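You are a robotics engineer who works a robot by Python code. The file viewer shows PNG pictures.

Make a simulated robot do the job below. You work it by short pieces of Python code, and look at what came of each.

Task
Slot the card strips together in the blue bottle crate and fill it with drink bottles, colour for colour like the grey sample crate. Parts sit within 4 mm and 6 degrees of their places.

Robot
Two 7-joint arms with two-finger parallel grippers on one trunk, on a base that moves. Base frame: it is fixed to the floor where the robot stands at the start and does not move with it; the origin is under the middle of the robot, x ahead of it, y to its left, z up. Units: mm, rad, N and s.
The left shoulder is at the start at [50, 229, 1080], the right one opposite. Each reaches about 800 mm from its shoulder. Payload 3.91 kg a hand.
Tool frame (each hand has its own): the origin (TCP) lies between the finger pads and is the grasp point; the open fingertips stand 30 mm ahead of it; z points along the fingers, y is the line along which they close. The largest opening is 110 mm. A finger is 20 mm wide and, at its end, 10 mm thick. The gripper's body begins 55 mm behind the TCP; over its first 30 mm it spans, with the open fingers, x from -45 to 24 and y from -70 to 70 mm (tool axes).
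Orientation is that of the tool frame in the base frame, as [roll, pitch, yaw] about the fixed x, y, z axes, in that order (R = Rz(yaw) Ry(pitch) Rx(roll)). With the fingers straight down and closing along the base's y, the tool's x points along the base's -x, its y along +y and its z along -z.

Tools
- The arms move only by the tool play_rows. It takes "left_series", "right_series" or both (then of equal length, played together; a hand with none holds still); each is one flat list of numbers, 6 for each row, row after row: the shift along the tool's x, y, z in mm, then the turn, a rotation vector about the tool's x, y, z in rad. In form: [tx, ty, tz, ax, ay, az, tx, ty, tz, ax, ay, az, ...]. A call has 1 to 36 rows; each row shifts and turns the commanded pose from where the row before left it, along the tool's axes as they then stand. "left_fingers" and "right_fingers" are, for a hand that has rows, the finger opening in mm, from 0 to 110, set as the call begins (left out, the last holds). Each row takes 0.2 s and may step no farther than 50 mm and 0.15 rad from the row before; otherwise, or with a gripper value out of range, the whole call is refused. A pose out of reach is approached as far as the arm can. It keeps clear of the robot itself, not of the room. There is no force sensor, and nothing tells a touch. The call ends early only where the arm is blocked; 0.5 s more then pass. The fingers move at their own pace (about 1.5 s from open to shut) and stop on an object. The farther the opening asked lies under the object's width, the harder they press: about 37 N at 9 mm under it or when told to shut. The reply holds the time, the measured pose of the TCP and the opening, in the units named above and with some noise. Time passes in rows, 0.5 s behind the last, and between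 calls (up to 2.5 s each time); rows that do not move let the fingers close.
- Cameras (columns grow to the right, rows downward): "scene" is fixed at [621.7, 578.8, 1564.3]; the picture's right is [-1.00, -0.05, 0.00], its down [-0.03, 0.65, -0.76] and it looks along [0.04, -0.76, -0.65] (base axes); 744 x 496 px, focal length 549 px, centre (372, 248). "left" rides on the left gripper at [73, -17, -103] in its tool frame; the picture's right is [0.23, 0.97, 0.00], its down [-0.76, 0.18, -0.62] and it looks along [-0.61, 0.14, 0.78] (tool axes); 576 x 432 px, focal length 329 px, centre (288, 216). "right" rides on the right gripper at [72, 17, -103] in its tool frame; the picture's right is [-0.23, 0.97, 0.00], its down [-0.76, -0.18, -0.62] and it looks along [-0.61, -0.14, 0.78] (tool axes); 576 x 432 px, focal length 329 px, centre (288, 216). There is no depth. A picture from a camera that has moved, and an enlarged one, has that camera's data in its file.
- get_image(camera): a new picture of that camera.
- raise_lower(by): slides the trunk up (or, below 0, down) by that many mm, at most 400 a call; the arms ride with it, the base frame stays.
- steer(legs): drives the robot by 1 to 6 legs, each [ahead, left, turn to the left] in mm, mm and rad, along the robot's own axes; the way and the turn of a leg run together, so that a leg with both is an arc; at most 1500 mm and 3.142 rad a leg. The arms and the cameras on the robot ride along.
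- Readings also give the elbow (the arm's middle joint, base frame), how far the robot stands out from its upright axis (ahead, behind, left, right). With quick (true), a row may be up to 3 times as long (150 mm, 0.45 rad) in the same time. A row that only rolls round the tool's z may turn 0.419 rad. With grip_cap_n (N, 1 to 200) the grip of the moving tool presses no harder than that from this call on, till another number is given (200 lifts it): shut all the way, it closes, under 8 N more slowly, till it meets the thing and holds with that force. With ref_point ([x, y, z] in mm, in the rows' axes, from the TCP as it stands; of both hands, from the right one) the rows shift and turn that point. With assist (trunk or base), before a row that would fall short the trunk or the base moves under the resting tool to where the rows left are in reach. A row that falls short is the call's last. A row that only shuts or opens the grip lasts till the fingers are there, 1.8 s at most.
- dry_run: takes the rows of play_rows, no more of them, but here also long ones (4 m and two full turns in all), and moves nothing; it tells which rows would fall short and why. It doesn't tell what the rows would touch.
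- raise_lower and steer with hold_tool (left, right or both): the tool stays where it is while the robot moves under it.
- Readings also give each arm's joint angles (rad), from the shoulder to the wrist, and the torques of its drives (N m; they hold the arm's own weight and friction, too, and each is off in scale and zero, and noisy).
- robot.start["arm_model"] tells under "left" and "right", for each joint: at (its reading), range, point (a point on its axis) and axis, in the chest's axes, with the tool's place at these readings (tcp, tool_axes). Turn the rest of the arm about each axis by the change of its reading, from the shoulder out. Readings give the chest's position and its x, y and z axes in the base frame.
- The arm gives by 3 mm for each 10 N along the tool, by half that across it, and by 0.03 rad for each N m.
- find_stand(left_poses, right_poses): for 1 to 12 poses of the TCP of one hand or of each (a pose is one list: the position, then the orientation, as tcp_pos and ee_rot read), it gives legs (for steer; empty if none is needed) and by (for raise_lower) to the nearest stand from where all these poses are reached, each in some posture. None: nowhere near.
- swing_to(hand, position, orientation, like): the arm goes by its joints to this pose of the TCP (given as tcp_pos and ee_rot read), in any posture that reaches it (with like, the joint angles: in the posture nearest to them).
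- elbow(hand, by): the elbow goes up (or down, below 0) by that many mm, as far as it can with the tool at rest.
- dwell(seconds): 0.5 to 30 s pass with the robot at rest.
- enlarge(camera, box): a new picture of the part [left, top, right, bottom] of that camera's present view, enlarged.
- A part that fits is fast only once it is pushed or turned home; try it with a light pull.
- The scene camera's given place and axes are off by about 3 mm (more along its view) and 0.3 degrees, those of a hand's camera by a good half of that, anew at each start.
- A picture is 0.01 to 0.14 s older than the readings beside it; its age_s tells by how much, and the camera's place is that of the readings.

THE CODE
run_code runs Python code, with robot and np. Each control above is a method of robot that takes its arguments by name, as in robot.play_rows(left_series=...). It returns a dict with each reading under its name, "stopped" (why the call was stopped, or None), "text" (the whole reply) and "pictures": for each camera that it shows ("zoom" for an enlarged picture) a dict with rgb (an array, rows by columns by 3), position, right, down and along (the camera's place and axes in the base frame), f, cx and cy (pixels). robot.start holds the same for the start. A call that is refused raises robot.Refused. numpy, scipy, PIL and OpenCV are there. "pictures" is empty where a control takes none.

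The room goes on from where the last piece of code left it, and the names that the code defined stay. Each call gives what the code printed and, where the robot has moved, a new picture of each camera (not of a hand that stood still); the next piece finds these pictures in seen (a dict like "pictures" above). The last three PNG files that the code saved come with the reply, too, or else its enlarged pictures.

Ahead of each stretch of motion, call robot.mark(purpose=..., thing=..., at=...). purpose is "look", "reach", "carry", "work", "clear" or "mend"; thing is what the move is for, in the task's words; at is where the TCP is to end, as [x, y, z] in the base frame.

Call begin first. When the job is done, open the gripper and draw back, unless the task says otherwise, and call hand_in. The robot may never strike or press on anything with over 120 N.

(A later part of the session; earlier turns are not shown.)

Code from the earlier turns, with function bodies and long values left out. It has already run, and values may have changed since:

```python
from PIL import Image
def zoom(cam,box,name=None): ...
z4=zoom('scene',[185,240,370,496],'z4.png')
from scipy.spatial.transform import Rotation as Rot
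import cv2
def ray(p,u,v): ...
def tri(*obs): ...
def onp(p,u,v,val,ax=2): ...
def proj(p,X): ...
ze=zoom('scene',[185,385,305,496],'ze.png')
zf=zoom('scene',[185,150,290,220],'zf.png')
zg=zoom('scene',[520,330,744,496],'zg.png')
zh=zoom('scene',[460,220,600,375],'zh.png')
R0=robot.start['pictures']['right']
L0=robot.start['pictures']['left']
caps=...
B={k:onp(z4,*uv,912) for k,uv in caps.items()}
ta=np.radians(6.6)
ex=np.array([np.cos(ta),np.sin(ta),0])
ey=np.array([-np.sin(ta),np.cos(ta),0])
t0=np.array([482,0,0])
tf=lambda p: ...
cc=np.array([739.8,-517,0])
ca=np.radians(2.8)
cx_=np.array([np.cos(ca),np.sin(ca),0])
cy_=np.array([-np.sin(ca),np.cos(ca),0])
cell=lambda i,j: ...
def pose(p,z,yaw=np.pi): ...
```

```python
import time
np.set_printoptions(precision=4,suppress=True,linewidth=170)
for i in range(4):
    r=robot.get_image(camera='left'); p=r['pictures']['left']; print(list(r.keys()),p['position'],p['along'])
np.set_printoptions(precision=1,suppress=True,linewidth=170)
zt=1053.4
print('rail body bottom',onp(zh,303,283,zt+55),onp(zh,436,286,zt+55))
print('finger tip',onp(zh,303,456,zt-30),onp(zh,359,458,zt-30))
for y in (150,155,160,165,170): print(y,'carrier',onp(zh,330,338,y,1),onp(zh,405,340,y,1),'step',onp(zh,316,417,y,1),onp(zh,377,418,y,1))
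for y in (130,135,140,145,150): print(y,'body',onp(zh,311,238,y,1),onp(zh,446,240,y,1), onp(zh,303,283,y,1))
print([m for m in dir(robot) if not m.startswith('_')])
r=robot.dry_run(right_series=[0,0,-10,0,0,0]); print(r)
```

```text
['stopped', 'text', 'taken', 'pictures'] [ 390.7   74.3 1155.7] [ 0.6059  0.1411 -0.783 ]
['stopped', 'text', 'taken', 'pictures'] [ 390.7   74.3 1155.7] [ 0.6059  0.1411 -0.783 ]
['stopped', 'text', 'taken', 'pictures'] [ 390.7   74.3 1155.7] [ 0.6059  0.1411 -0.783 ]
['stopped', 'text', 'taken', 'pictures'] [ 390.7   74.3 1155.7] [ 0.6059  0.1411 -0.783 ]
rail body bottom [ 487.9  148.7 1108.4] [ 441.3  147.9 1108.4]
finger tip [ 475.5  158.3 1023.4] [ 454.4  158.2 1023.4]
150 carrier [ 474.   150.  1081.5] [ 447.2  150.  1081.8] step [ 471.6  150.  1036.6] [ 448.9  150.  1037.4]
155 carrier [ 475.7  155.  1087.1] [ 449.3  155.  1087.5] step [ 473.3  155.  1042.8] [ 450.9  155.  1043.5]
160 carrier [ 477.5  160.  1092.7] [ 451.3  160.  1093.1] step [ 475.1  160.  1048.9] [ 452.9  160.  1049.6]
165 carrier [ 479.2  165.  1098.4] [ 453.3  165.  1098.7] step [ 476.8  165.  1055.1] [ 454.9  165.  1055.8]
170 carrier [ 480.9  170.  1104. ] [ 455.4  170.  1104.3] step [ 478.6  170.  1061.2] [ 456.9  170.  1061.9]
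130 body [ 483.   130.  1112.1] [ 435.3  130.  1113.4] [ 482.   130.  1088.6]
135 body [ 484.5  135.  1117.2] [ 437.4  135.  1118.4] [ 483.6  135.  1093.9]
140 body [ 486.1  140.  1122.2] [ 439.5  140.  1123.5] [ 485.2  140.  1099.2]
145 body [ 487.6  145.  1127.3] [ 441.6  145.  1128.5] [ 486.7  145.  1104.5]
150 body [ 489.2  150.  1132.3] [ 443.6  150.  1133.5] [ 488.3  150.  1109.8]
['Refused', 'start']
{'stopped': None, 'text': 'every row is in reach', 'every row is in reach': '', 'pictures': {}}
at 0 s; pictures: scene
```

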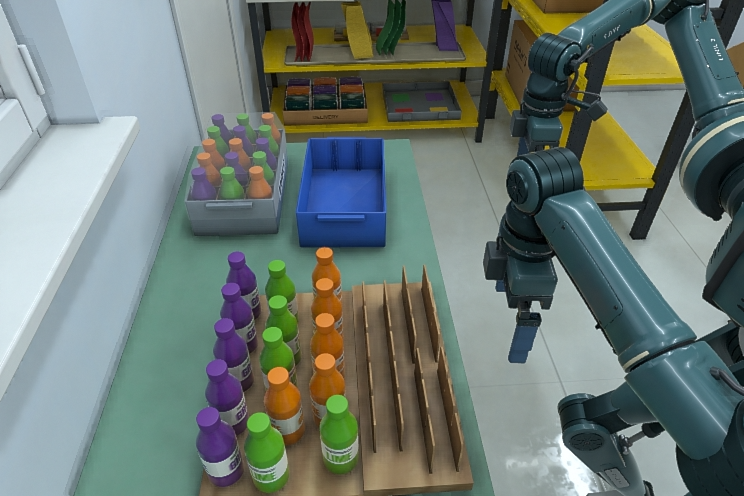

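```python
from scipy.optimize import least_squares
AM=robot.start['arm_model']
def fk(side,q,full=False):
    m=AM[side];R=np.eye(3);t=np.zeros(3);pts=[]
    for i in range(7):
        a=np.array(m['axis'][i]);a=a/np.linalg.norm(a);p=np.array(m['point'][i])
        pts.append(R@p+t)
        Ri=Rot.from_rotvec(a*(q[i]-m['at'][i])).as_matrix()
        t=R@(p-Ri@p)+t;R=R@Ri
    P=R@np.array(m['tcp'])+t;Rt=R@np.array(m['tool_axes']).T
    return (P,Rt,pts) if full else (P,Rt)
def Rz(a): return Rot.from_euler('z',a).as_matrix()
def tool(psi,tilt=0):
    # psi: azimuth of tool x (camera side), deg ; tilt: fingers lean toward the camera side azimuth
    x=np.array([np.cos(np.radians(psi)),np.sin(np.radians(psi)),0]);z=np.array([0,0,-1.]);y=np.cross(z,x)
    t=np.radians(tilt);z2=z*np.cos(t)+x*np.sin(t);x2=np.cross(y,z2)
    return np.stack([x2,y,z2],1)
def ik(side,P,R,stand,q0,w=0.02):
    c=np.array([stand[0],stand[1],stand[3]]);Rc=Rz(stand[2])
    Pc=Rc.T@(np.array(P)-c);Rr=Rc.T@R
    rg=np.array(AM[side]['range']);mid=rg.mean(1);half=(rg[:,1]-rg[:,0])/2
    def f(q):
        p,r=fk(side,q)
        return np.r_[p-Pc,200*Rot.from_matrix(r.T@Rr).as_rotvec(),w*10*((q-mid)/half)**3]
    s=least_squares(f,np.clip(q0,rg[:,0]+1e-3,rg[:,1]-1e-3),bounds=(rg[:,0],rg[:,1]))
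    p,r,pts=fk(side,s.x,True)
    return s.x,np.linalg.norm(s.fun[:6]),Rc@pts[3]+c,np.linalg.norm(pts[5]-pts[1]),np.degrees(np.minimum(s.x-rg[:,0],rg[:,1]-s.x)).min()
fr=lambda X,Y,z=0:t0+ex*X+ey*Y+np.array([0,0,z])
def mkstand(X,Y,h,z): p=fr(X,Y);return [p[0],p[1],ta+np.radians(h),z]
def shoulder(st,side): return np.array([st[0],st[1],st[3]])+Rz(st[2])@np.array([50,229 if side=='left' else -229,0])
def radial(st,side,P): d=np.array(P)-shoulder(st,side);return np.degrees(np.arctan2(d[1],d[0]))
up=lambda p,z:np.array([p[0],p[1],z],float)
qr0=np.array(AM['right']['at']);ql0=np.array(AM['left']['at'])
def report(st,tilt=20,strips=True,bott=True):
    L=[]
    f=Rz(st[2])@[1,0,0];l=Rz(st[2])@[0,1,0];zz=np.array([0,0,1.]);c=np.array([st[0],st[1],0])
    if strips:
        L+=[('L2 pick','right',fr(170,-30,860),tool(96.6)),('L2 place','right',up(cell(.5,0),855),tool(92.8)),('L2 over','right',up(cell(.5,0),980),tool(92.8)),
        ('S far','right',up(cell(0,-1.5),855),tool(2.8)),('S far over','right',up(cell(0,-1.5),980),tool(2.8)),
        ('S4 pick','left',fr(85,-128,857),tool(-83.4)),('S1 pick','left',fr(45,74,857),tool(-83.4)),
        ('HO l','left',c+f*400+l*50+zz*1080,np.stack([zz,np.cross(-l,zz),-l],1)),('HO r','right',c+f*400-l*50+zz*1080,np.stack([zz,np.cross(l,zz),l],1))]
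    if bott:
        for n,p in (('P4',B['P4']),('P0',B['P0']),('O0',B['O0']),('far',cell(1,-2)),('near',cell(-1,2)),('nearfar',cell(-1,-2))):
            for z in (922,1085): L.append((n+str(z),'right',up(p,z),tool(radial(st,'right',p),tilt)))
    for n,s,P,R in L:
        q0=np.array([0.6,0.6,0,1.2,0,1.0,0]) 
        best=None
        for q00 in (q0,qr0 if s=='right' else ql0,np.array([0.6,0.6,0,1.2,0,-1.0,0])):
            o=ik(s,P,R,st,q00)
            if best is None or (o[1]<0.5 and (best[1]>0.5 or o[4]>best[4])): best=o
        q,e,el,d,mg=best
        print(f'{n:12s} err {e:5.1f} reach {d:4.0f} margin {mg:4.0f} elbow {el} q {np.degrees(q).round()}')
report(mkstand(-318,-110,35,1130),25)
```

```text
L2 pick      err   0.0 reach  404 margin   35 elbow [ 677.2 -304.6 1106.5] q [ 85.  49. -98. 105. -97.  80.   2.]
L2 place     err   0.0 reach  472 margin   34 elbow [ 531.8 -529.5 1226.8] q [ 26. 113. -73.  86. -59.  51. -85.]
L2 over      err   0.0 reach  466 margin   25 elbow [ 482.3 -547.3 1248.5] q [ 40. 122. -64.  88. -65.  73. -83.]
S far        err   0.0 reach  505 margin   16 elbow [ 450.9 -556.9 1007.1] q [ -47.   53.   70.   76. -118.   99.  -10.]
S far over   err   0.0 reach  499 margin    0 elbow [ 471.9 -565.8 1050.9] q [ -54.   61.   89.   78. -115.  115.   -8.]
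S4 pick      err  25.2 reach  523 margin    0 elbow [ 355.   130.3 1047.7] q [ 73. -23. -90.  70.  72. -86. 148.]
S1 pick      err   0.0 reach  462 margin   28 elbow [ 289.4  268.9 1090.7] q [ 83.   5. -97.  89.  83. -82. 140.]
HO l         err   0.0 reach  354 margin   27 elbow [ 34.5 333.  987.3] q [ 44.  49. -44. 117. -45.  42. -60.]
HO r         err   0.0 reach  354 margin   27 elbow [ 602.  -316.8  928.2] q [ 33.  37. -26. 117. 118. -54. 132.]
P4922        err   0.0 reach  597 margin   30 elbow [ 633.9 -124.1 1110.9] q [ 86.  14. -89.  32. -99.  63.  18.]
P41085       err   0.0 reach  609 margin   14 elbow [ 605.2  -93.5 1193.9] q [102.   6. -88.  16. -93.  77.   8.]
P0922        err   0.0 reach  469 margin   45 elbow [ 651.3 -410.  1110.1] q [  80.   69.  -84.   87. -112.   70.   48.]
P01085       err   0.0 reach  485 margin   28 elbow [ 653.5 -398.2 1175.2] q [ 109.   66.  -92.   83. -101.   87.   42.]
O0922        err   0.0 reach  316 margin   19 elbow [ 608.4 -480.1 1112.9] q [  63.   84.  -69.  125. -119.   77.   68.]
O01085       err   0.0 reach  338 margin   24 elbow [ 573.2 -471.4 1268.9] q [ -4. 116.  16. 120. -84.  73.  61.]
far922       err   0.0 reach  485 margin   24 elbow [ 461.7 -550.8 1001.6] q [ -42.   54.   75.   82. -135.   89.   33.]
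far1085      err   0.0 reach  501 margin    5 elbow [ 518.6 -547.5 1063.9] q [ -42.   69.   95.   78. -138.  110.   25.]
near922      err   0.0 reach  246 margin    4 elbow [ 422.9 -573.  1229.6] q [  57.  129.  -82.  140. -119.   59.   88.]
near1085     err   7.6 reach  272 margin    0 elbow [ 457.  -577.1 1078.8] q [-66.  60. 106. 135. -99. 115.  66.]
nearfar922   err   0.0 reach  400 margin   17 elbow [ 359.  -550.4  970.6] q [ -49.   35.   85.  106. -136.   98.   40.]
nearfar1085  err   0.0 reach  418 margin    0 elbow [ 405.1 -584.  1059. ] q [ -65.   50.  111.  101. -123.  115.   41.]
at 0 s; pictures: none, as the robot has not moved
```

```python
def unit(v): v=np.asarray(v,float);return v/np.linalg.norm(v)
def rv(a,t): return Rot.from_rotvec(unit(a)*t).as_matrix()
def ang(a,u,v):
    u=u-a*(a@u);v=v-a*(a@v);return np.arctan2(a@np.cross(u,v),u@v)
def dec3(R,a1,a2,a3):
    # R = rv(a1,t1) rv(a2,t2) rv(a3,t3)
    w=R@a3; c=a1@w
    A=a1@(a3-a2*(a2@a3));Bc=a1@np.cross(a2,a3);C=c-(a1@a2)*(a2@a3)
    n=np.hypot(A,Bc)
    if abs(C)>n: return []
    out=[]
    for s in (1,-1):
        t2=np.arctan2(Bc,A)+s*np.arccos(C/n)
        t1=ang(a1,rv(a2,t2)@a3,w)
        R3=(rv(a1,t1)@rv(a2,t2)).T@R
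        t3=ang(a3,a2,R3@a2); out.append(np.array([t1,t2,t3]))
    return out
def ikall(side,P,R,st,n=48):
    m=AM[side];ax=[unit(a) for a in m['axis']];pt=[np.array(p) for p in m['point']];at=np.array(m['at']);rg=np.array(m['range'])
    c=np.array([st[0],st[1],st[3]]);Rc=Rz(st[2]);Pc=Rc.T@(np.array(P)-c);Rr=Rc.T@R
    Rt=Rr@np.array(m['tool_axes']);W=Pc+Rt@(pt[5]-np.array(m['tcp']));S=pt[1];d=np.linalg.norm(W-S)
    g=np.linspace(0.2,rg[3,1],200)
    if side not in _dc: _dc[side]=np.array([np.linalg.norm(pt[3]+rv(ax[3],x-at[3])@(pt[5]-pt[3])-S) for x in g])
    ds=_dc[side]
    if d>ds.max() or d<ds.min(): return [],d
    q4=np.interp(-d,-ds,g);R4=rv(ax[3],q4-at[3]);W0=pt[3]+R4@(pt[5]-pt[3])
    u,v=unit(W0-S),unit(W-S);k=np.cross(u,v);R0_=rv(k,np.arctan2(np.linalg.norm(k),u@v))
    out=[];mid=rg.mean(1)
    for ph in np.linspace(0,2*np.pi,n,endpoint=False):
        Ru=rv(v,ph)@R0_
        for a in dec3(Ru,*ax[:3]):
            for b in dec3((Ru@R4).T@Rt,*ax[4:]):
                q=at+np.r_[a,q4-at[3],b];q=(q-mid+np.pi)%(2*np.pi)-np.pi+mid
                mg=np.minimum(q-rg[:,0],rg[:,1]-q);mg[3]=9
                if mg.min()>0: out.append((np.degrees(mg.min()),q,Rc@(S+Ru@(pt[3]-S))+c))
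    return out,d
_dc={}
def keyposes(st,tilt,strips=True,bott=True,hz=1080):
    L=[]
    f=Rz(st[2])@[1,0,0];l=Rz(st[2])@[0,1,0];zz=np.array([0,0,1.]);c=np.array([st[0],st[1],0])
    if strips:
        L+=[('L2 pick','right',fr(170,-30,860),tool(96.6)),('L2 lift','right',fr(170,-30,1000),tool(96.6)),('L2 place','right',up(cell(.5,0),855),tool(92.8)),('L2 over','right',up(cell(.5,0),1000),tool(92.8)),
        ('S far','right',up(cell(0,-1.5),855),tool(2.8)),('S far over','right',up(cell(0,-1.5),980),tool(2.8)),('S near over','right',up(cell(0,1.5),980),tool(2.8)),
        ('S4 pick','left',fr(85,-128,857),tool(-83.4)),('S4 lift','left',fr(85,-128,950),tool(-83.4)),('S1 pick','left',fr(45,74,857),tool(-83.4)),
        ('HO l','left',c+f*420+l*50+zz*hz,np.stack([zz,np.cross(-l,zz),-l],1)),('HO r','right',c+f*420-l*50+zz*hz,np.stack([zz,np.cross(l,zz),l],1))]
    if bott:
        for n,p in (('P4',B['P4']),('P0',B['P0']),('O0',B['O0']),('far',cell(1,-2)),('near',cell(-1,2)),('nearfar',cell(-1,-2))):
            for z in (922,1085): L.append((n+' '+str(z),'right',up(p,z),tool(radial(st,'right',p),tilt)))
    return L
def report(st,tilt=20,**kw):
    print('stand',np.array(st[:2]),np.degrees(st[2]).round(1),st[3])
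    for n,s,P,R in keyposes(st,tilt,**kw):
        o,d=ikall(s,P,R,st)
        o=[x for x in o if x[1][5]>0 and x[1][1]>0]
        if not o: print(f'{n:12s} NONE reach {d:4.0f}');continue
        b=max(o,key=lambda x:x[0])
        print(f'{n:12s} reach {d:4.0f} n {len(o):2d} margin {b[0]:4.0f} elbow {b[2].round()} q {np.degrees(b[1]).round()}')
report(mkstand(-320,-170,15,1130),bott=False)
report(mkstand(-320,-90,45,1170),20,strips=False)
report(mkstand(-320,-130,65,1170),10,strips=False)
```

```text
stand [ 183.7 -205.7] 21.6 1130
L2 pick      reach  523 n 11 margin   30 elbow [ 607. -305. 1085.] q [ 82.   7. -93.  70. -96.  84. -12.]
L2 lift      reach  521 n 11 margin   29 elbow [ 597. -304. 1217.] q [ 107.    6. -106.   71.  -69.   83.  -14.]
L2 place     reach  478 n 27 margin   38 elbow [ 507. -643. 1111.] q [ 78.  77. -91.  85. -92.  77. -63.]
L2 over      reach  474 n 20 margin   34 elbow [ 496. -632. 1228.] q [-32. 113.  24.  86. -70.  81. -66.]
S far        reach  486 n 41 margin   40 elbow [ 462. -674. 1124.] q [  89.   87. -104.   82.  -88.   75.   14.]
S far over   reach  480 n 34 margin   37 elbow [ 454. -660. 1228.] q [ -8. 110.  -7.  84. -69.  78.  11.]
S near over  reach  423 n 15 margin   28 elbow [ 512. -610. 1247.] q [-36. 119.  26. 100. -69.  74.  41.]
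S4 pick      reach  466 n  8 margin   27 elbow [ 430.  141. 1080.] q [ 81.   4. -95.  88. -99.  84. -20.]
S4 lift      reach  458 n  9 margin   27 elbow [ 432.  143. 1162.] q [ 96.   4. -95.  90. -84.  85. -19.]
S1 pick      reach  385 n 13 margin   37 elbow [ 312.  288. 1111.] q [  87.   40. -101.  109.  -97.   78.  -34.]
HO l         reach  373 n 21 margin   77 elbow [ 224.  318. 1057.] q [ 66.  55. -70. 112. -20.  36. -81.]
HO r         reach  373 n 21 margin   78 elbow [ 570. -559. 1054.] q [ 65.  55. -69. 112. -21.  36. -80.]
stand [ 174.5 -126.2] 51.6 1170
P4 922       reach  567 n 17 margin   49 elbow [ 677. -130. 1136.] q [  82.   36.  -89.   52. -102.   66.   29.]
P4 1085      reach  570 n 18 margin   40 elbow [ 670. -127. 1240.] q [ 106.   35. -106.   50.  -84.   75.   26.]
P0 922       reach  460 n 36 margin   49 elbow [ 653. -385. 1159.] q [  73.   85.  -84.   90. -107.   66.   51.]
P0 1085      reach  465 n 30 margin   38 elbow [ 642. -383. 1254.] q [-13. 106.  14.  89. -89.  77.  46.]
O0 922       reach  307 n 25 margin   45 elbow [ 600. -454. 1173.] q [  82.  102.  -98.  127. -118.   70.   73.]
O0 1085      reach  313 n 14 margin   32 elbow [ 571. -453. 1277.] q [ 37. 115. -30. 126. -87.  77.  65.]
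far 922      reach  528 n 55 margin   50 elbow [ 673. -333. 1224.] q [120.  65.  97.  68.  77.  48. -39.]
far 1085     reach  531 n 57 margin   42 elbow [ 673. -305. 1258.] q [124.  58.  68.  67.  82.  73. -34.]
near 922     reach  276 n 38 margin   41 elbow [ 653.  -72. 1164.] q [ 90.  18. 106. 134. 121.  73. -76.]
near 1085    reach  283 n 17 margin   35 elbow [ 625.  -63. 1277.] q [110.  12.  73. 132.  86.  78. -68.]
nearfar 922  reach  452 n 42 margin   54 elbow [ 679. -317. 1219.] q [113.  63.  93.  92.  98.  54. -56.]
nearfar 1085 reach  456 n 28 margin   41 elbow [ 667. -292. 1284.] q [129.  54.  62.  91.  82.  70. -47.]
stand [ 179.1 -165.9] 71.6 1170
P4 922       reach  552 n 39 margin   44 elbow [ 712. -111. 1163.] q [  89.   60. -102.   58.  -89.   71.   31.]
P4 1085      reach  558 n 39 margin   30 elbow [ 553.   59. 1291.] q [115.   7. 113.  56.  59.  75. -24.]
P0 922       reach  459 n 57 margin   43 elbow [ 631.   29. 1186.] q [ 94.  23. 104.  90.  94.  68. -49.]
P0 1085      reach  466 n 35 margin   43 elbow [ 603.  -13. 1339.] q [127.  20.  95.  88.  60.  67. -38.]
O0 922       reach  305 n 41 margin   35 elbow [ 578.   50. 1275.] q [112.  12. 112. 128.  99.  53. -75.]
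O0 1085      reach  315 n 17 margin   26 elbow [ 538.   82. 1248.] q [104.   3.  75. 125.  80.  89. -64.]
far 922      reach  567 n 42 margin   43 elbow [ 687. -335. 1165.] q [ 91.  96. 104.  51.  85.  70. -27.]
far 1085     reach  573 n 35 margin   19 elbow [ 683. -341. 1199.] q [ 59.  98. 105.  48. 102.  96. -24.]
near 922     reach  304 n 28 margin   55 elbow [ 703. -115. 1247.] q [115.  51.  92. 128. 102.  59. -74.]
near 1085    reach  315 n 15 margin   41 elbow [ 656.  -81. 1328.] q [129.  36.  59. 125.  70.  72. -59.]
nearfar 922  reach  499 n 18 margin   34 elbow [ 694. -320. 1153.] q [136.  94.  52.  78.  97.  74. -42.]
nearfar 1085 reach  506 n  7 margin   15 elbow [ 690. -330. 1183.] q [ 75.  95.  87.  76. 100. 100. -38.]
at 0 s; pictures: none, as the robot has not moved
```

```python
stA=mkstand(-335,-170,15,1161)
report(stA,bott=False)
th=stA[2]
V=np.array([[np.sin(th),-(1-np.cos(th))],[1-np.cos(th),np.sin(th)]])/th
leg=np.linalg.solve(V,np.array(stA[:2]));print(leg,th)
robot.mark(purpose='reach',thing='card strips and blue crate',at=[618,-317,1123])
r=robot.raise_lower(by=80);print(r['text'])
r=robot.steer(legs=[[float(leg[0]),float(leg[1]),float(th)]]);print(r['text']);rA=r
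```

```text
stand [ 168.8 -207.4] 21.6 1161
L2 pick      reach  540 n 10 margin   29 elbow [ 585. -299. 1095.] q [  78.    6.  -92.   63. -100.   82.  -16.]
L2 lift      reach  529 n 11 margin   29 elbow [ 591. -304. 1206.] q [ 99.   7. -99.  68. -79.  86. -15.]
L2 place     reach  498 n 31 margin   44 elbow [ 511. -629. 1144.] q [  84.   72. -103.   78.  -88.   71.  -65.]
L2 over      reach  486 n 23 margin   28 elbow [ 498. -618. 1264.] q [-38. 117.  21.  82. -66.  74. -69.]
S far        reach  505 n 45 margin   42 elbow [ 463. -665. 1135.] q [ 61.  82. -78.  76. -90.  73.  12.]
S far over   reach  491 n 35 margin   40 elbow [ 456. -658. 1241.] q [-21. 107.   3.  81. -70.  75.  10.]
S near over  reach  436 n 15 margin   27 elbow [ 513. -627. 1179.] q [ 101.   71. -102.   96.  -87.   88.   43.]
S4 pick      reach  485 n  7 margin   26 elbow [ 408.  128. 1067.] q [  72.    3.  -90.   82. -107.   87.  -25.]
S4 lift      reach  472 n  7 margin   26 elbow [ 420.  136. 1147.] q [ 87.   3. -91.  86. -92.  89. -22.]
S1 pick      reach  407 n 14 margin   39 elbow [ 306.  278. 1123.] q [  83.   37. -102.  104. -100.   76.  -36.]
HO l         reach  379 n 19 margin   75 elbow [ 206.  314. 1078.] q [ 63.  55. -72. 111. -18.  36. -88.]
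HO r         reach  379 n 21 margin   77 elbow [ 550. -560. 1068.] q [ 60.  54. -68. 111. -22.  37. -84.]
[ 127.7 -236.7] 0.37699111843077515
time_s: 1.5
left_tcp_pos: [463.6, 91.4, 1133.3]
left_ee_rot: [3.141, 0.0, -3.14]
left_finger_gap: 110.2
left_joint angles: [1.806, 0.447, -1.374, 1.548, -1.356, 1.871, -1.988]
left_joint torques: [11.64, -0.1, 4.76, -1.49, 0.11, -0.08, -0.06]
left_elbow: [329.7, 346.1, 1232.3]
right_tcp_pos: [375.8, -266.7, 1121.7]
right_ee_rot: [-3.141, -0.003, 3.142]
right_finger_gap: 110.0
right_joint angles: [-0.353, 2.32, 0.567, 2.005, -0.894, 1.372, -2.429]
right_joint torques: [9.03, 5.39, 4.94, -2.85, 0.07, -0.06, -0.1]
right_elbow: [138.9, -450.9, 1357.0]
trunk travel left (down, up): [-380.0, 123.0]
robot x, y, heading: [1.5, -4.0, 0.001]
stands out: [508.0, 295.0, 411.0, 523.0]
chest position: [1.0, -0.2, 1159.8]
chest axes: [[1.0, 0.0, -0.0002], [0.0, 1.0, 0.0001], [0.0002, -0.0001, 1.0]]
time_s: 4.2
left_tcp_pos: [567.5, 46.1, 1133.3]
left_ee_rot: [3.141, 0.0, -2.773]
left_finger_gap: 110.2
left_joint angles: [1.808, 0.447, -1.372, 1.548, -1.354, 1.871, -1.986]
left_joint torques: [11.53, 0.4, 4.5, -1.13, 0.01, -0.19, 0.0]
left_elbow: [352.4, 234.9, 1230.9]
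right_tcp_pos: [615.3, -319.0, 1123.2]
right_ee_rot: [-3.14, -0.001, -2.773]
right_finger_gap: 110.0
right_joint angles: [-0.353, 2.321, 0.569, 2.004, -0.894, 1.374, -2.431]
right_joint torques: [8.96, 5.22, 4.87, -2.49, -0.06, -0.21, 0.06]
right_elbow: [463.0, -573.7, 1359.9]
trunk travel left (down, up): [-380.0, 123.0]
robot x, y, heading: [169.1, -207.7, 0.37]
stands out: [507.0, 295.0, 412.0, 522.0]
chest position: [168.9, -205.1, 1160.3]
chest axes: [[0.9328, 0.3603, 0.0004], [-0.3603, 0.9328, -0.0005], [-0.0006, 0.0004, 1.0]]
at 4 s; pictures: scene, right, left
```

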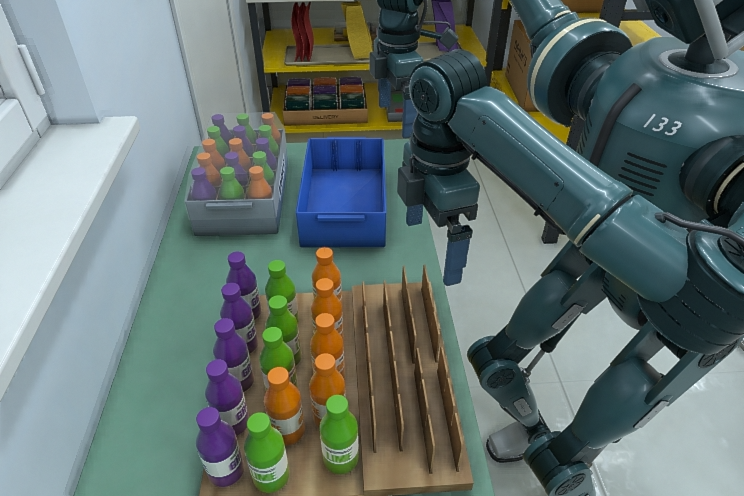

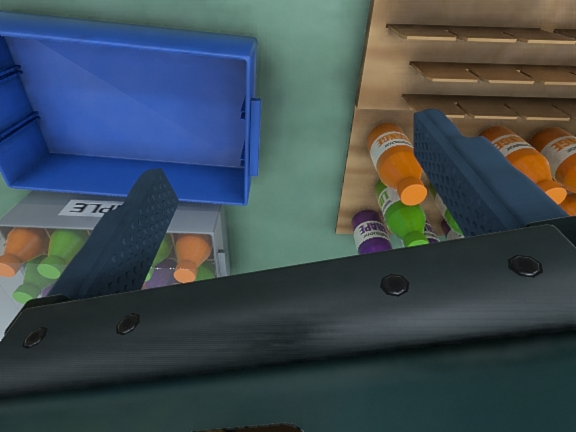

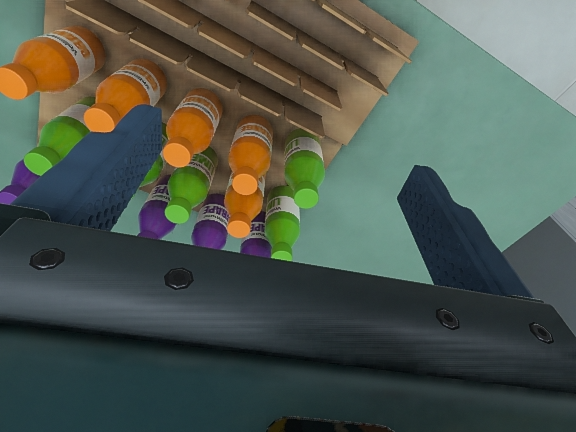

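```python
import pickle,os
def hires(cam,k=3,box=None):
    # mosaic of enlargements -> one picture k times the size
    W,Hh=(744,496) if cam=='scene' else (576,432)
    big=np.zeros((Hh*k,W*k,3),np.uint8);base=None
    tw,th_=W/k,Hh/k
    for j in range(k):
        for i in range(k):
            b=[i*tw,j*th_,(i+1)*tw,(j+1)*th_]
            if box is not None and (b[2]<=box[0] or b[0]>=box[2] or b[3]<=box[1] or b[1]>=box[3]): continue
            p=robot.enlarge(camera=cam,box=b)['pictures']['zoom']
            big[j*Hh:(j+1)*Hh,i*W:(i+1)*W]=p['rgb']
            d=dict(p);d['cx']=p['cx']+i*W;d['cy']=p['cy']+j*Hh
            if base is None: base=d
            elif abs(d['cx']-base['cx'])>0.2 or abs(d['cy']-base['cy'])>0.2 or abs(d['f']-base['f'])>0.2: print('tile mismatch',d['cx'],d['cy'],d['f'],base['cx'],base['cy'],base['f'])
    base['rgb']=big;base['cam']=cam
    return base
t=time.time()
VW={}
VW['rA']=hires('right',4,[0,0,576,300]);VW['lA']=hires('left',4,[0,0,432,300]);VW['sA']=hires('scene',4,[0,124,558,496])
print(time.time()-t,{k:(v['f'],v['cx'],v['cy'],v['position']) for k,v in VW.items()})
def show(p,box,name,s=1,pts=None,lines=None,grid=0):
    x0,y0,x1,y1=[int(b) for b in box]
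    im=cv2.resize(np.ascontiguousarray(p['rgb'][y0:y1,x0:x1]),None,fx=s,fy=s,interpolation=cv2.INTER_CUBIC)
    f=lambda q:(int(round(((q[0]-x0)*s-0.5)*16)),int(round(((q[1]-y0)*s-0.5)*16)))
    for L in (lines or []):
        for a,b in zip(L[:-1],L[1:]): cv2.line(im,f(a),f(b),(255,0,0),1,cv2.LINE_AA,4)
    for q in (pts if pts is not None else []): cv2.circle(im,f(q),32,(255,255,0),-1,cv2.LINE_AA,4)
    Image.fromarray(im).save(name)
show(VW['rA'],[0,0,1100,860],'a.png')
show(VW['rA'],[1350,0,2304,1000],'b.png')
show(VW['lA'],[0,0,1728,1080],'c.png')
```

```text
28.008196353912354 {'rA': (1317.4, 1152.0, 864.0, array([ 542.8, -330.2, 1226.1])), 'lA': (1317.4, 1152.0, 864.0, array([ 505.7,    4.7, 1236.2])), 'sA': (2194.3, 1488.0, 992.0, array([ 621.7,  578.8, 1564.3]))}
at 4 s; pictures: a.png, b.png, c.png
```

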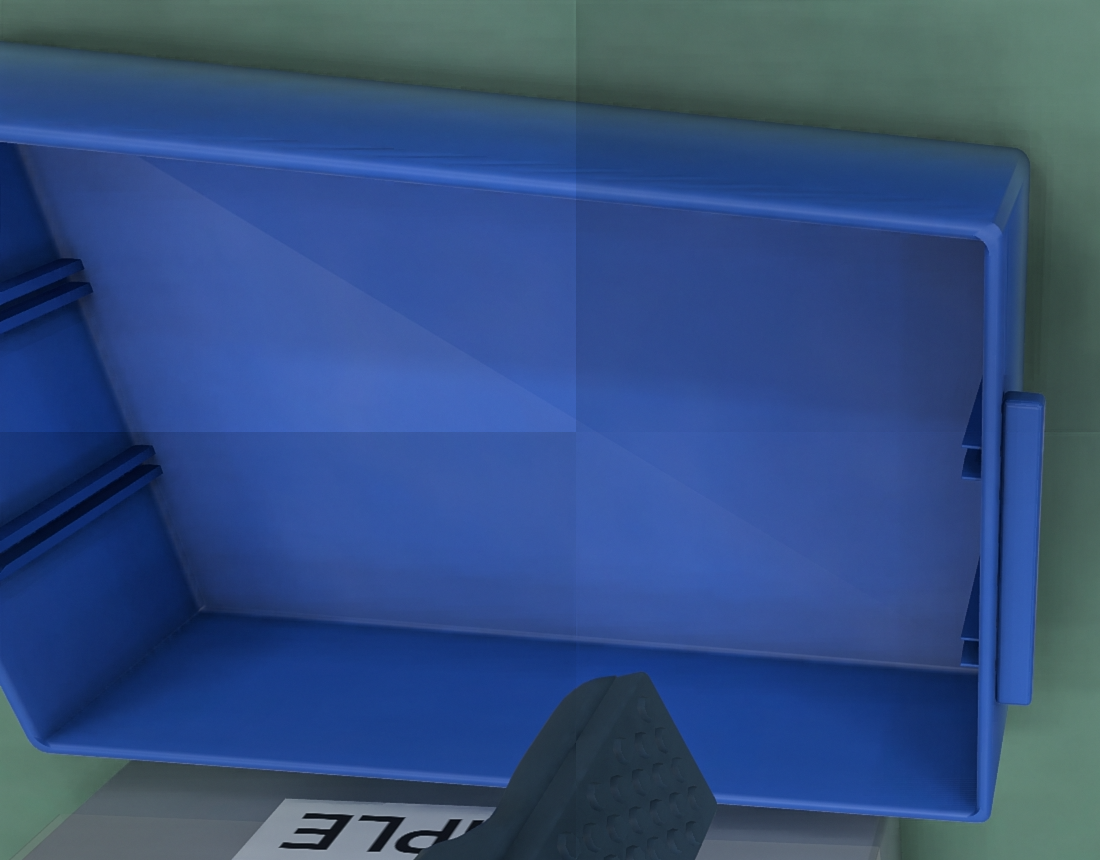

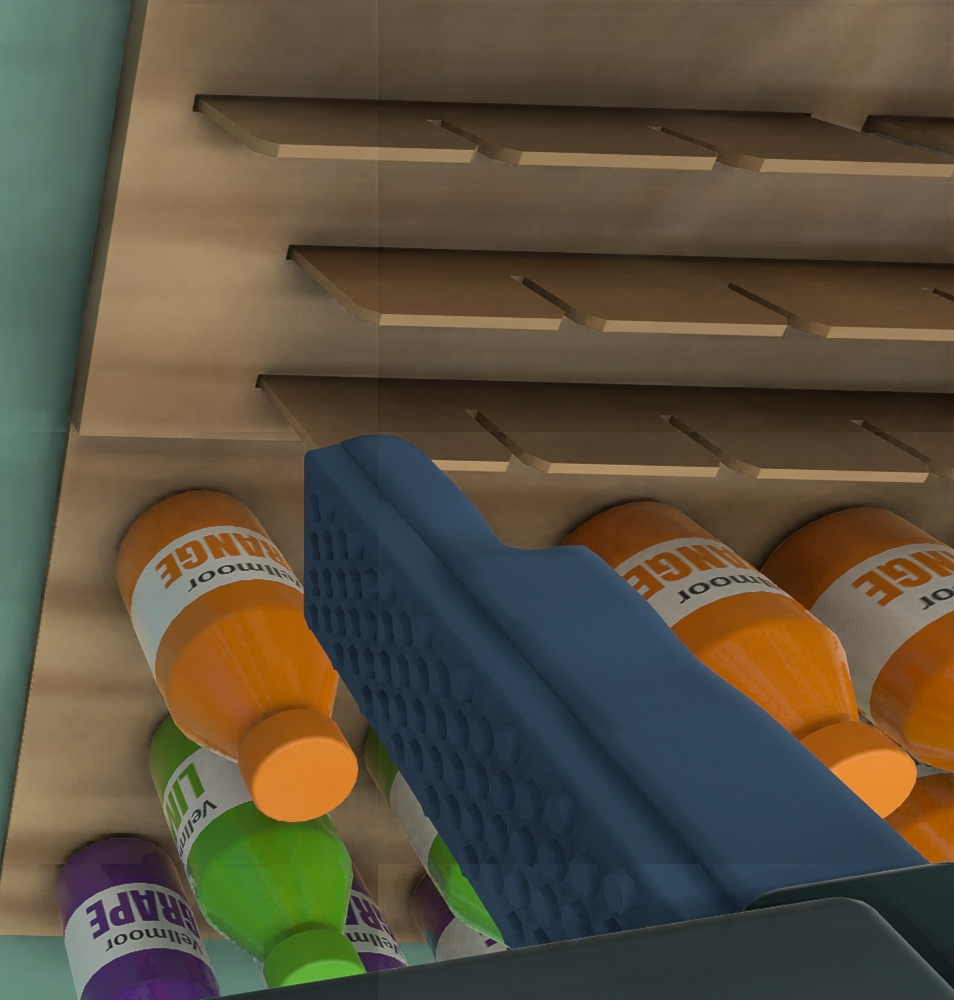

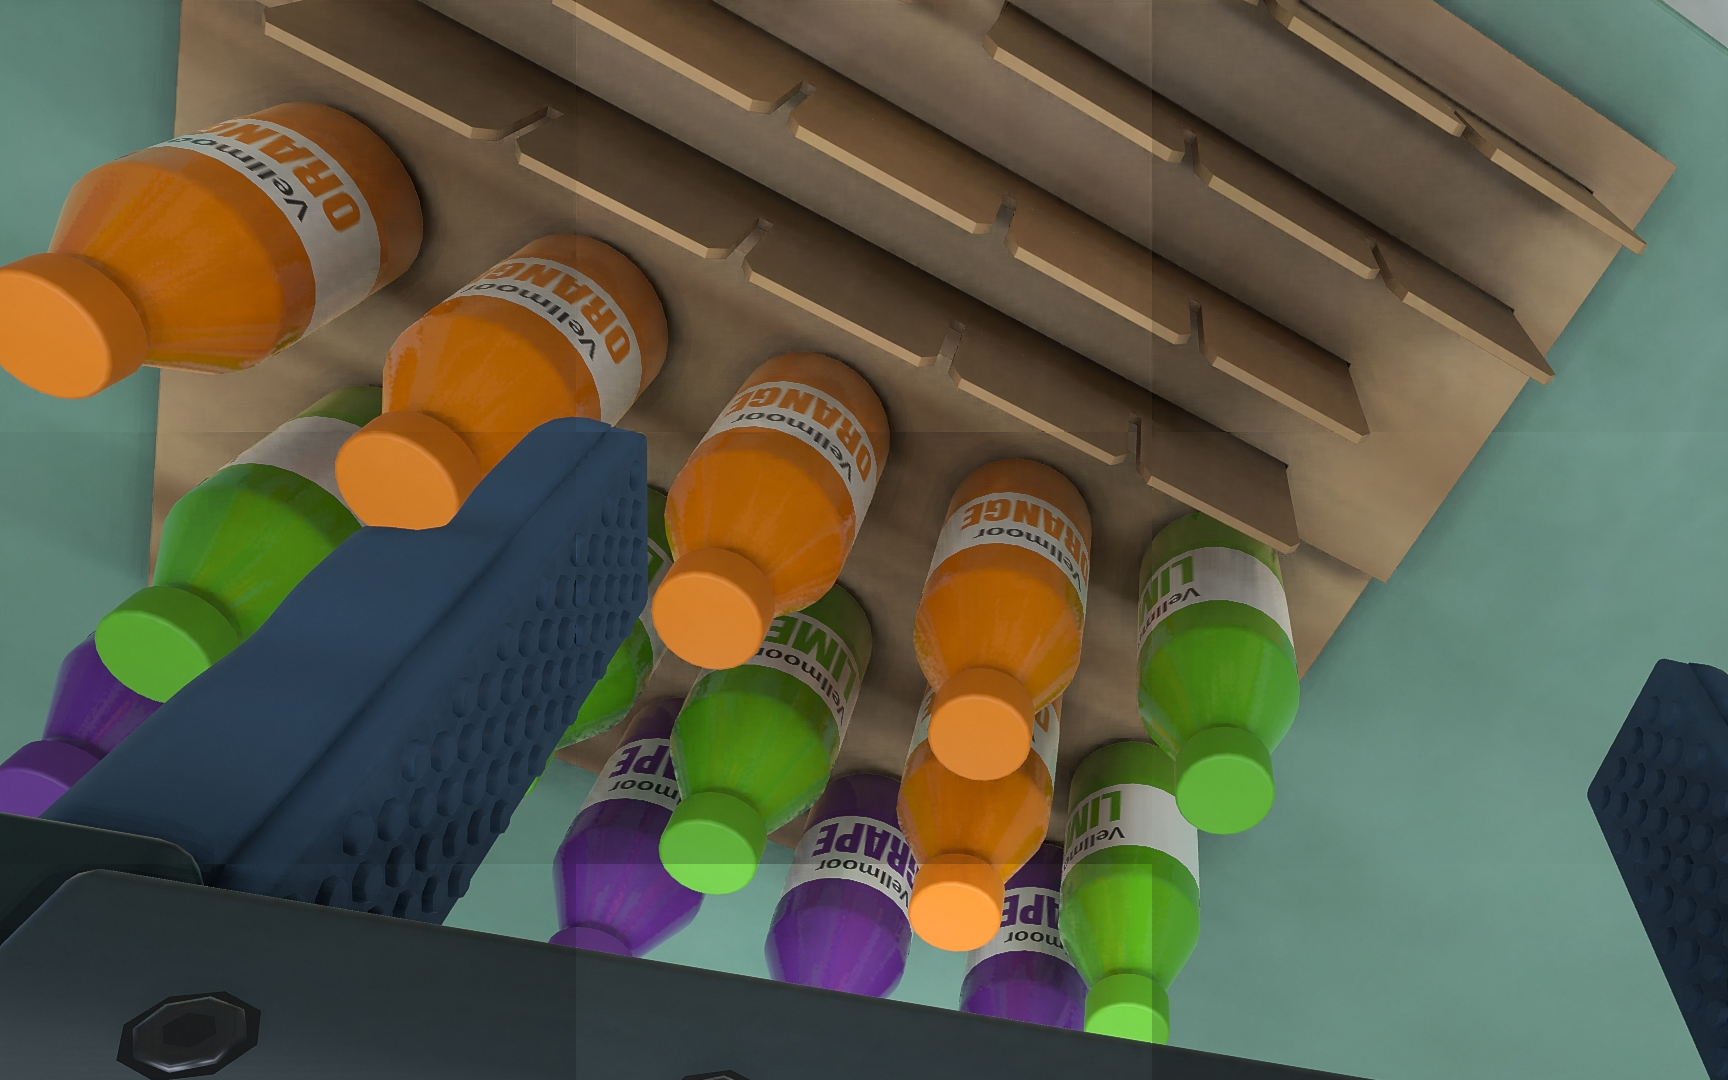

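```python
from scipy.ndimage import map_coordinates,gaussian_filter
def edge_search(img,uv,nrm,k,sm=None):
    s=np.arange(-k-1,k+1.01,0.5)
    P=uv[:,None,:]+nrm[:,None,:]*s[None,:,None]
    vals=np.stack([map_coordinates(img[...,c],[P[...,1]-0.5,P[...,0]-0.5],order=1,mode='nearest') for c in range(3)],-1)
    g=np.linalg.norm(vals[:,4:]-vals[:,:-4],axis=-1);sc=s[2:-2]
    gw=g*np.exp(-0.5*(sc/(k*1.0))**2)
    i=np.clip(gw.argmax(1),1,g.shape[1]-2);n=np.arange(len(uv))
    a,b,c=g[n,i-1],g[n,i],g[n,i+1];den=a-2*b+c
    off=np.clip(np.where(den<-1e-6,0.5*(a-c)/np.minimum(den,-1e-6),0),-1,1)*0.5
    return uv+nrm*(sc[i]+off)[:,None],b
def fimg(p):
    if 'fl' not in p: p['fl']=cv2.GaussianBlur(p['rgb'].astype(np.float32),(0,0),0.8)
    return p['fl']
def cap_contour(p,c,r,h=15,rr=1.0):
    # silhouette of a cap (top centre c): arc of the top rim away from the body + the two side lines
    o=np.array(p['position']);d=c-o;az=np.arctan2(d[1],d[0]);dh=np.hypot(d[0],d[1])
    lim=np.pi/2+np.arcsin(min(r/max(dh,r+1e-3),1))
    t=az+np.linspace(-lim,lim,48)
    u=np.stack([np.cos(t),np.sin(t),0*t],1)
    P=c+u*(r-rr)-np.array([0,0,rr])
    v=P-o;v/=np.linalg.norm(v,axis=1)[:,None];tg=np.stack([-np.sin(t),np.cos(t),0*t],1)
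    n=np.cross(tg,v);n/=np.linalg.norm(n,axis=1)[:,None];n*=np.sign(n@np.array([0,0,1.])+(n*u).sum(1))[:,None]
    P=P+n*rr;Tg=tg
    if dh>60:
        for s in (-1,1):
            uu=np.array([np.cos(az+s*lim),np.sin(az+s*lim),0])
            P=np.r_[P,[c+uu*r-np.array([0,0,z]) for z in np.linspace(3,h-3,8)]];Tg=np.r_[Tg,np.tile([0,0,1.],(8,1))]
    uv=proj(p,P);t2=proj(p,P+Tg*0.1)-uv;t2/=np.linalg.norm(t2,axis=1)[:,None]
    return uv,np.stack([t2[:,1],-t2[:,0]],1)
def fit_cap(p,c0,r=15.7,fitr=False,ks=(3.,1.5,.8,.6)):
    c=np.array(c0,float);img=fimg(p);pxmm=p['f']/((c-p['position'])@p['along'])
    for k in ks:
        uv,n=cap_contour(p,c,r);q,w=edge_search(img,uv,n,max(k*pxmm,2));w=np.clip(w/25,0,1)
        def f(x):
            u2,n2=cap_contour(p,c+[x[0],x[1],0],r+(x[2] if fitr else 0))
            if len(u2)!=len(q): return np.ones(len(q))*5
            return ((u2-q)*n).sum(1)*w/pxmm
        s=least_squares(f,np.zeros(3 if fitr else 2),loss='cauchy',f_scale=0.25);c[:2]+=s.x[:2]
        if fitr: r+=s.x[2]
    return c,r,float(np.mean(np.abs(s.fun)<0.3))
CAPOBS=[]
L=[]
for k in B:
    c,r_,q=fit_cap(VW['sA'],B[k],fitr=True);print('sA',k,c,round(r_,2),round(q,2));L.append(cap_contour(VW['sA'],c,r_)[0][:48]);CAPOBS.append(('sA',k,proj(VW['sA'],c)))
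show(VW['sA'],[740,960,1460,1800],'a.png',1.5,lines=L)
L=[]
for k,uv in dict(O1=(395,478),O2=(709,621),O3=(979,738),G4=(1224,793),G2=(708,858),O4=(955,917),G0=(147,657)).items():
    c,r_,q=fit_cap(VW['lA'],onp(VW['lA'],*uv,912),fitr=True);print('lA',k,c,round(r_,2),round(q,2));L.append(cap_contour(VW['lA'],c,r_)[0][:48]);CAPOBS.append(('lA',k,proj(VW['lA'],c)))
show(VW['lA'],[0,380,1320,1000],'b.png',1,lines=L)
c,r_,q=fit_cap(VW['rA'],onp(VW['rA'],1655,780,912),fitr=True);print('rA O0',c,r_,q);CAPOBS.append(('rA','O0',proj(VW['rA'],c)))
show(VW['sA'],[1400,1040,1920,1984],'c.png',1.5)
```

```text
sA P0 [ 898.4 -140.1  912. ] 15.0 1.0
sA P1 [889. -60. 912.] 15.08 1.0
sA P2 [879.7  20.1 912. ] 15.05 1.0
sA P3 [870.4 100.2 912. ] 15.01 1.0
sA P4 [861.2 180.4 912. ] 14.99 1.0
sA G0 [ 822.2 -120.7  912. ] 14.95 1.0
sA G1 [804.7 -34.  912. ] 14.96 0.98
sA G2 [801.   34.3 912. ] 14.96 1.0
sA O4 [778.7 109.7 912. ] 14.97 0.98
sA G3 [791.5 185.7 912. ] 15.05 0.97
sA O0 [ 742.  -158.6  912. ] 14.96 1.0
sA O1 [732.7 -78.3 912. ] 14.94 0.95
sA O2 [723.3   1.8 912. ] 14.97 0.94
sA O3 [714.   81.9 912. ] 14.94 0.98
sA G4 [689.6 152.7 912. ] 14.94 1.0
lA O1 [728.  -80.3 912. ] 14.21 0.86
lA O2 [718.7   1.5 912. ] 15.19 1.0
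lA O3 [709.7  82.1 912. ] 15.1 0.98
lA G4 [685.5 153.5 912. ] 15.13 0.97
lA G2 [797.   33.7 912. ] 15.12 1.0
lA O4 [774.6 109.4 912. ] 15.45 0.84
lA G0 [ 817.6 -122.4  912. ] 15.09 1.0
rA O0 [ 740.4 -154.8  912. ] 15.21096742886633 1.0
at 4 s; pictures: a.png, b.png, c.png
```

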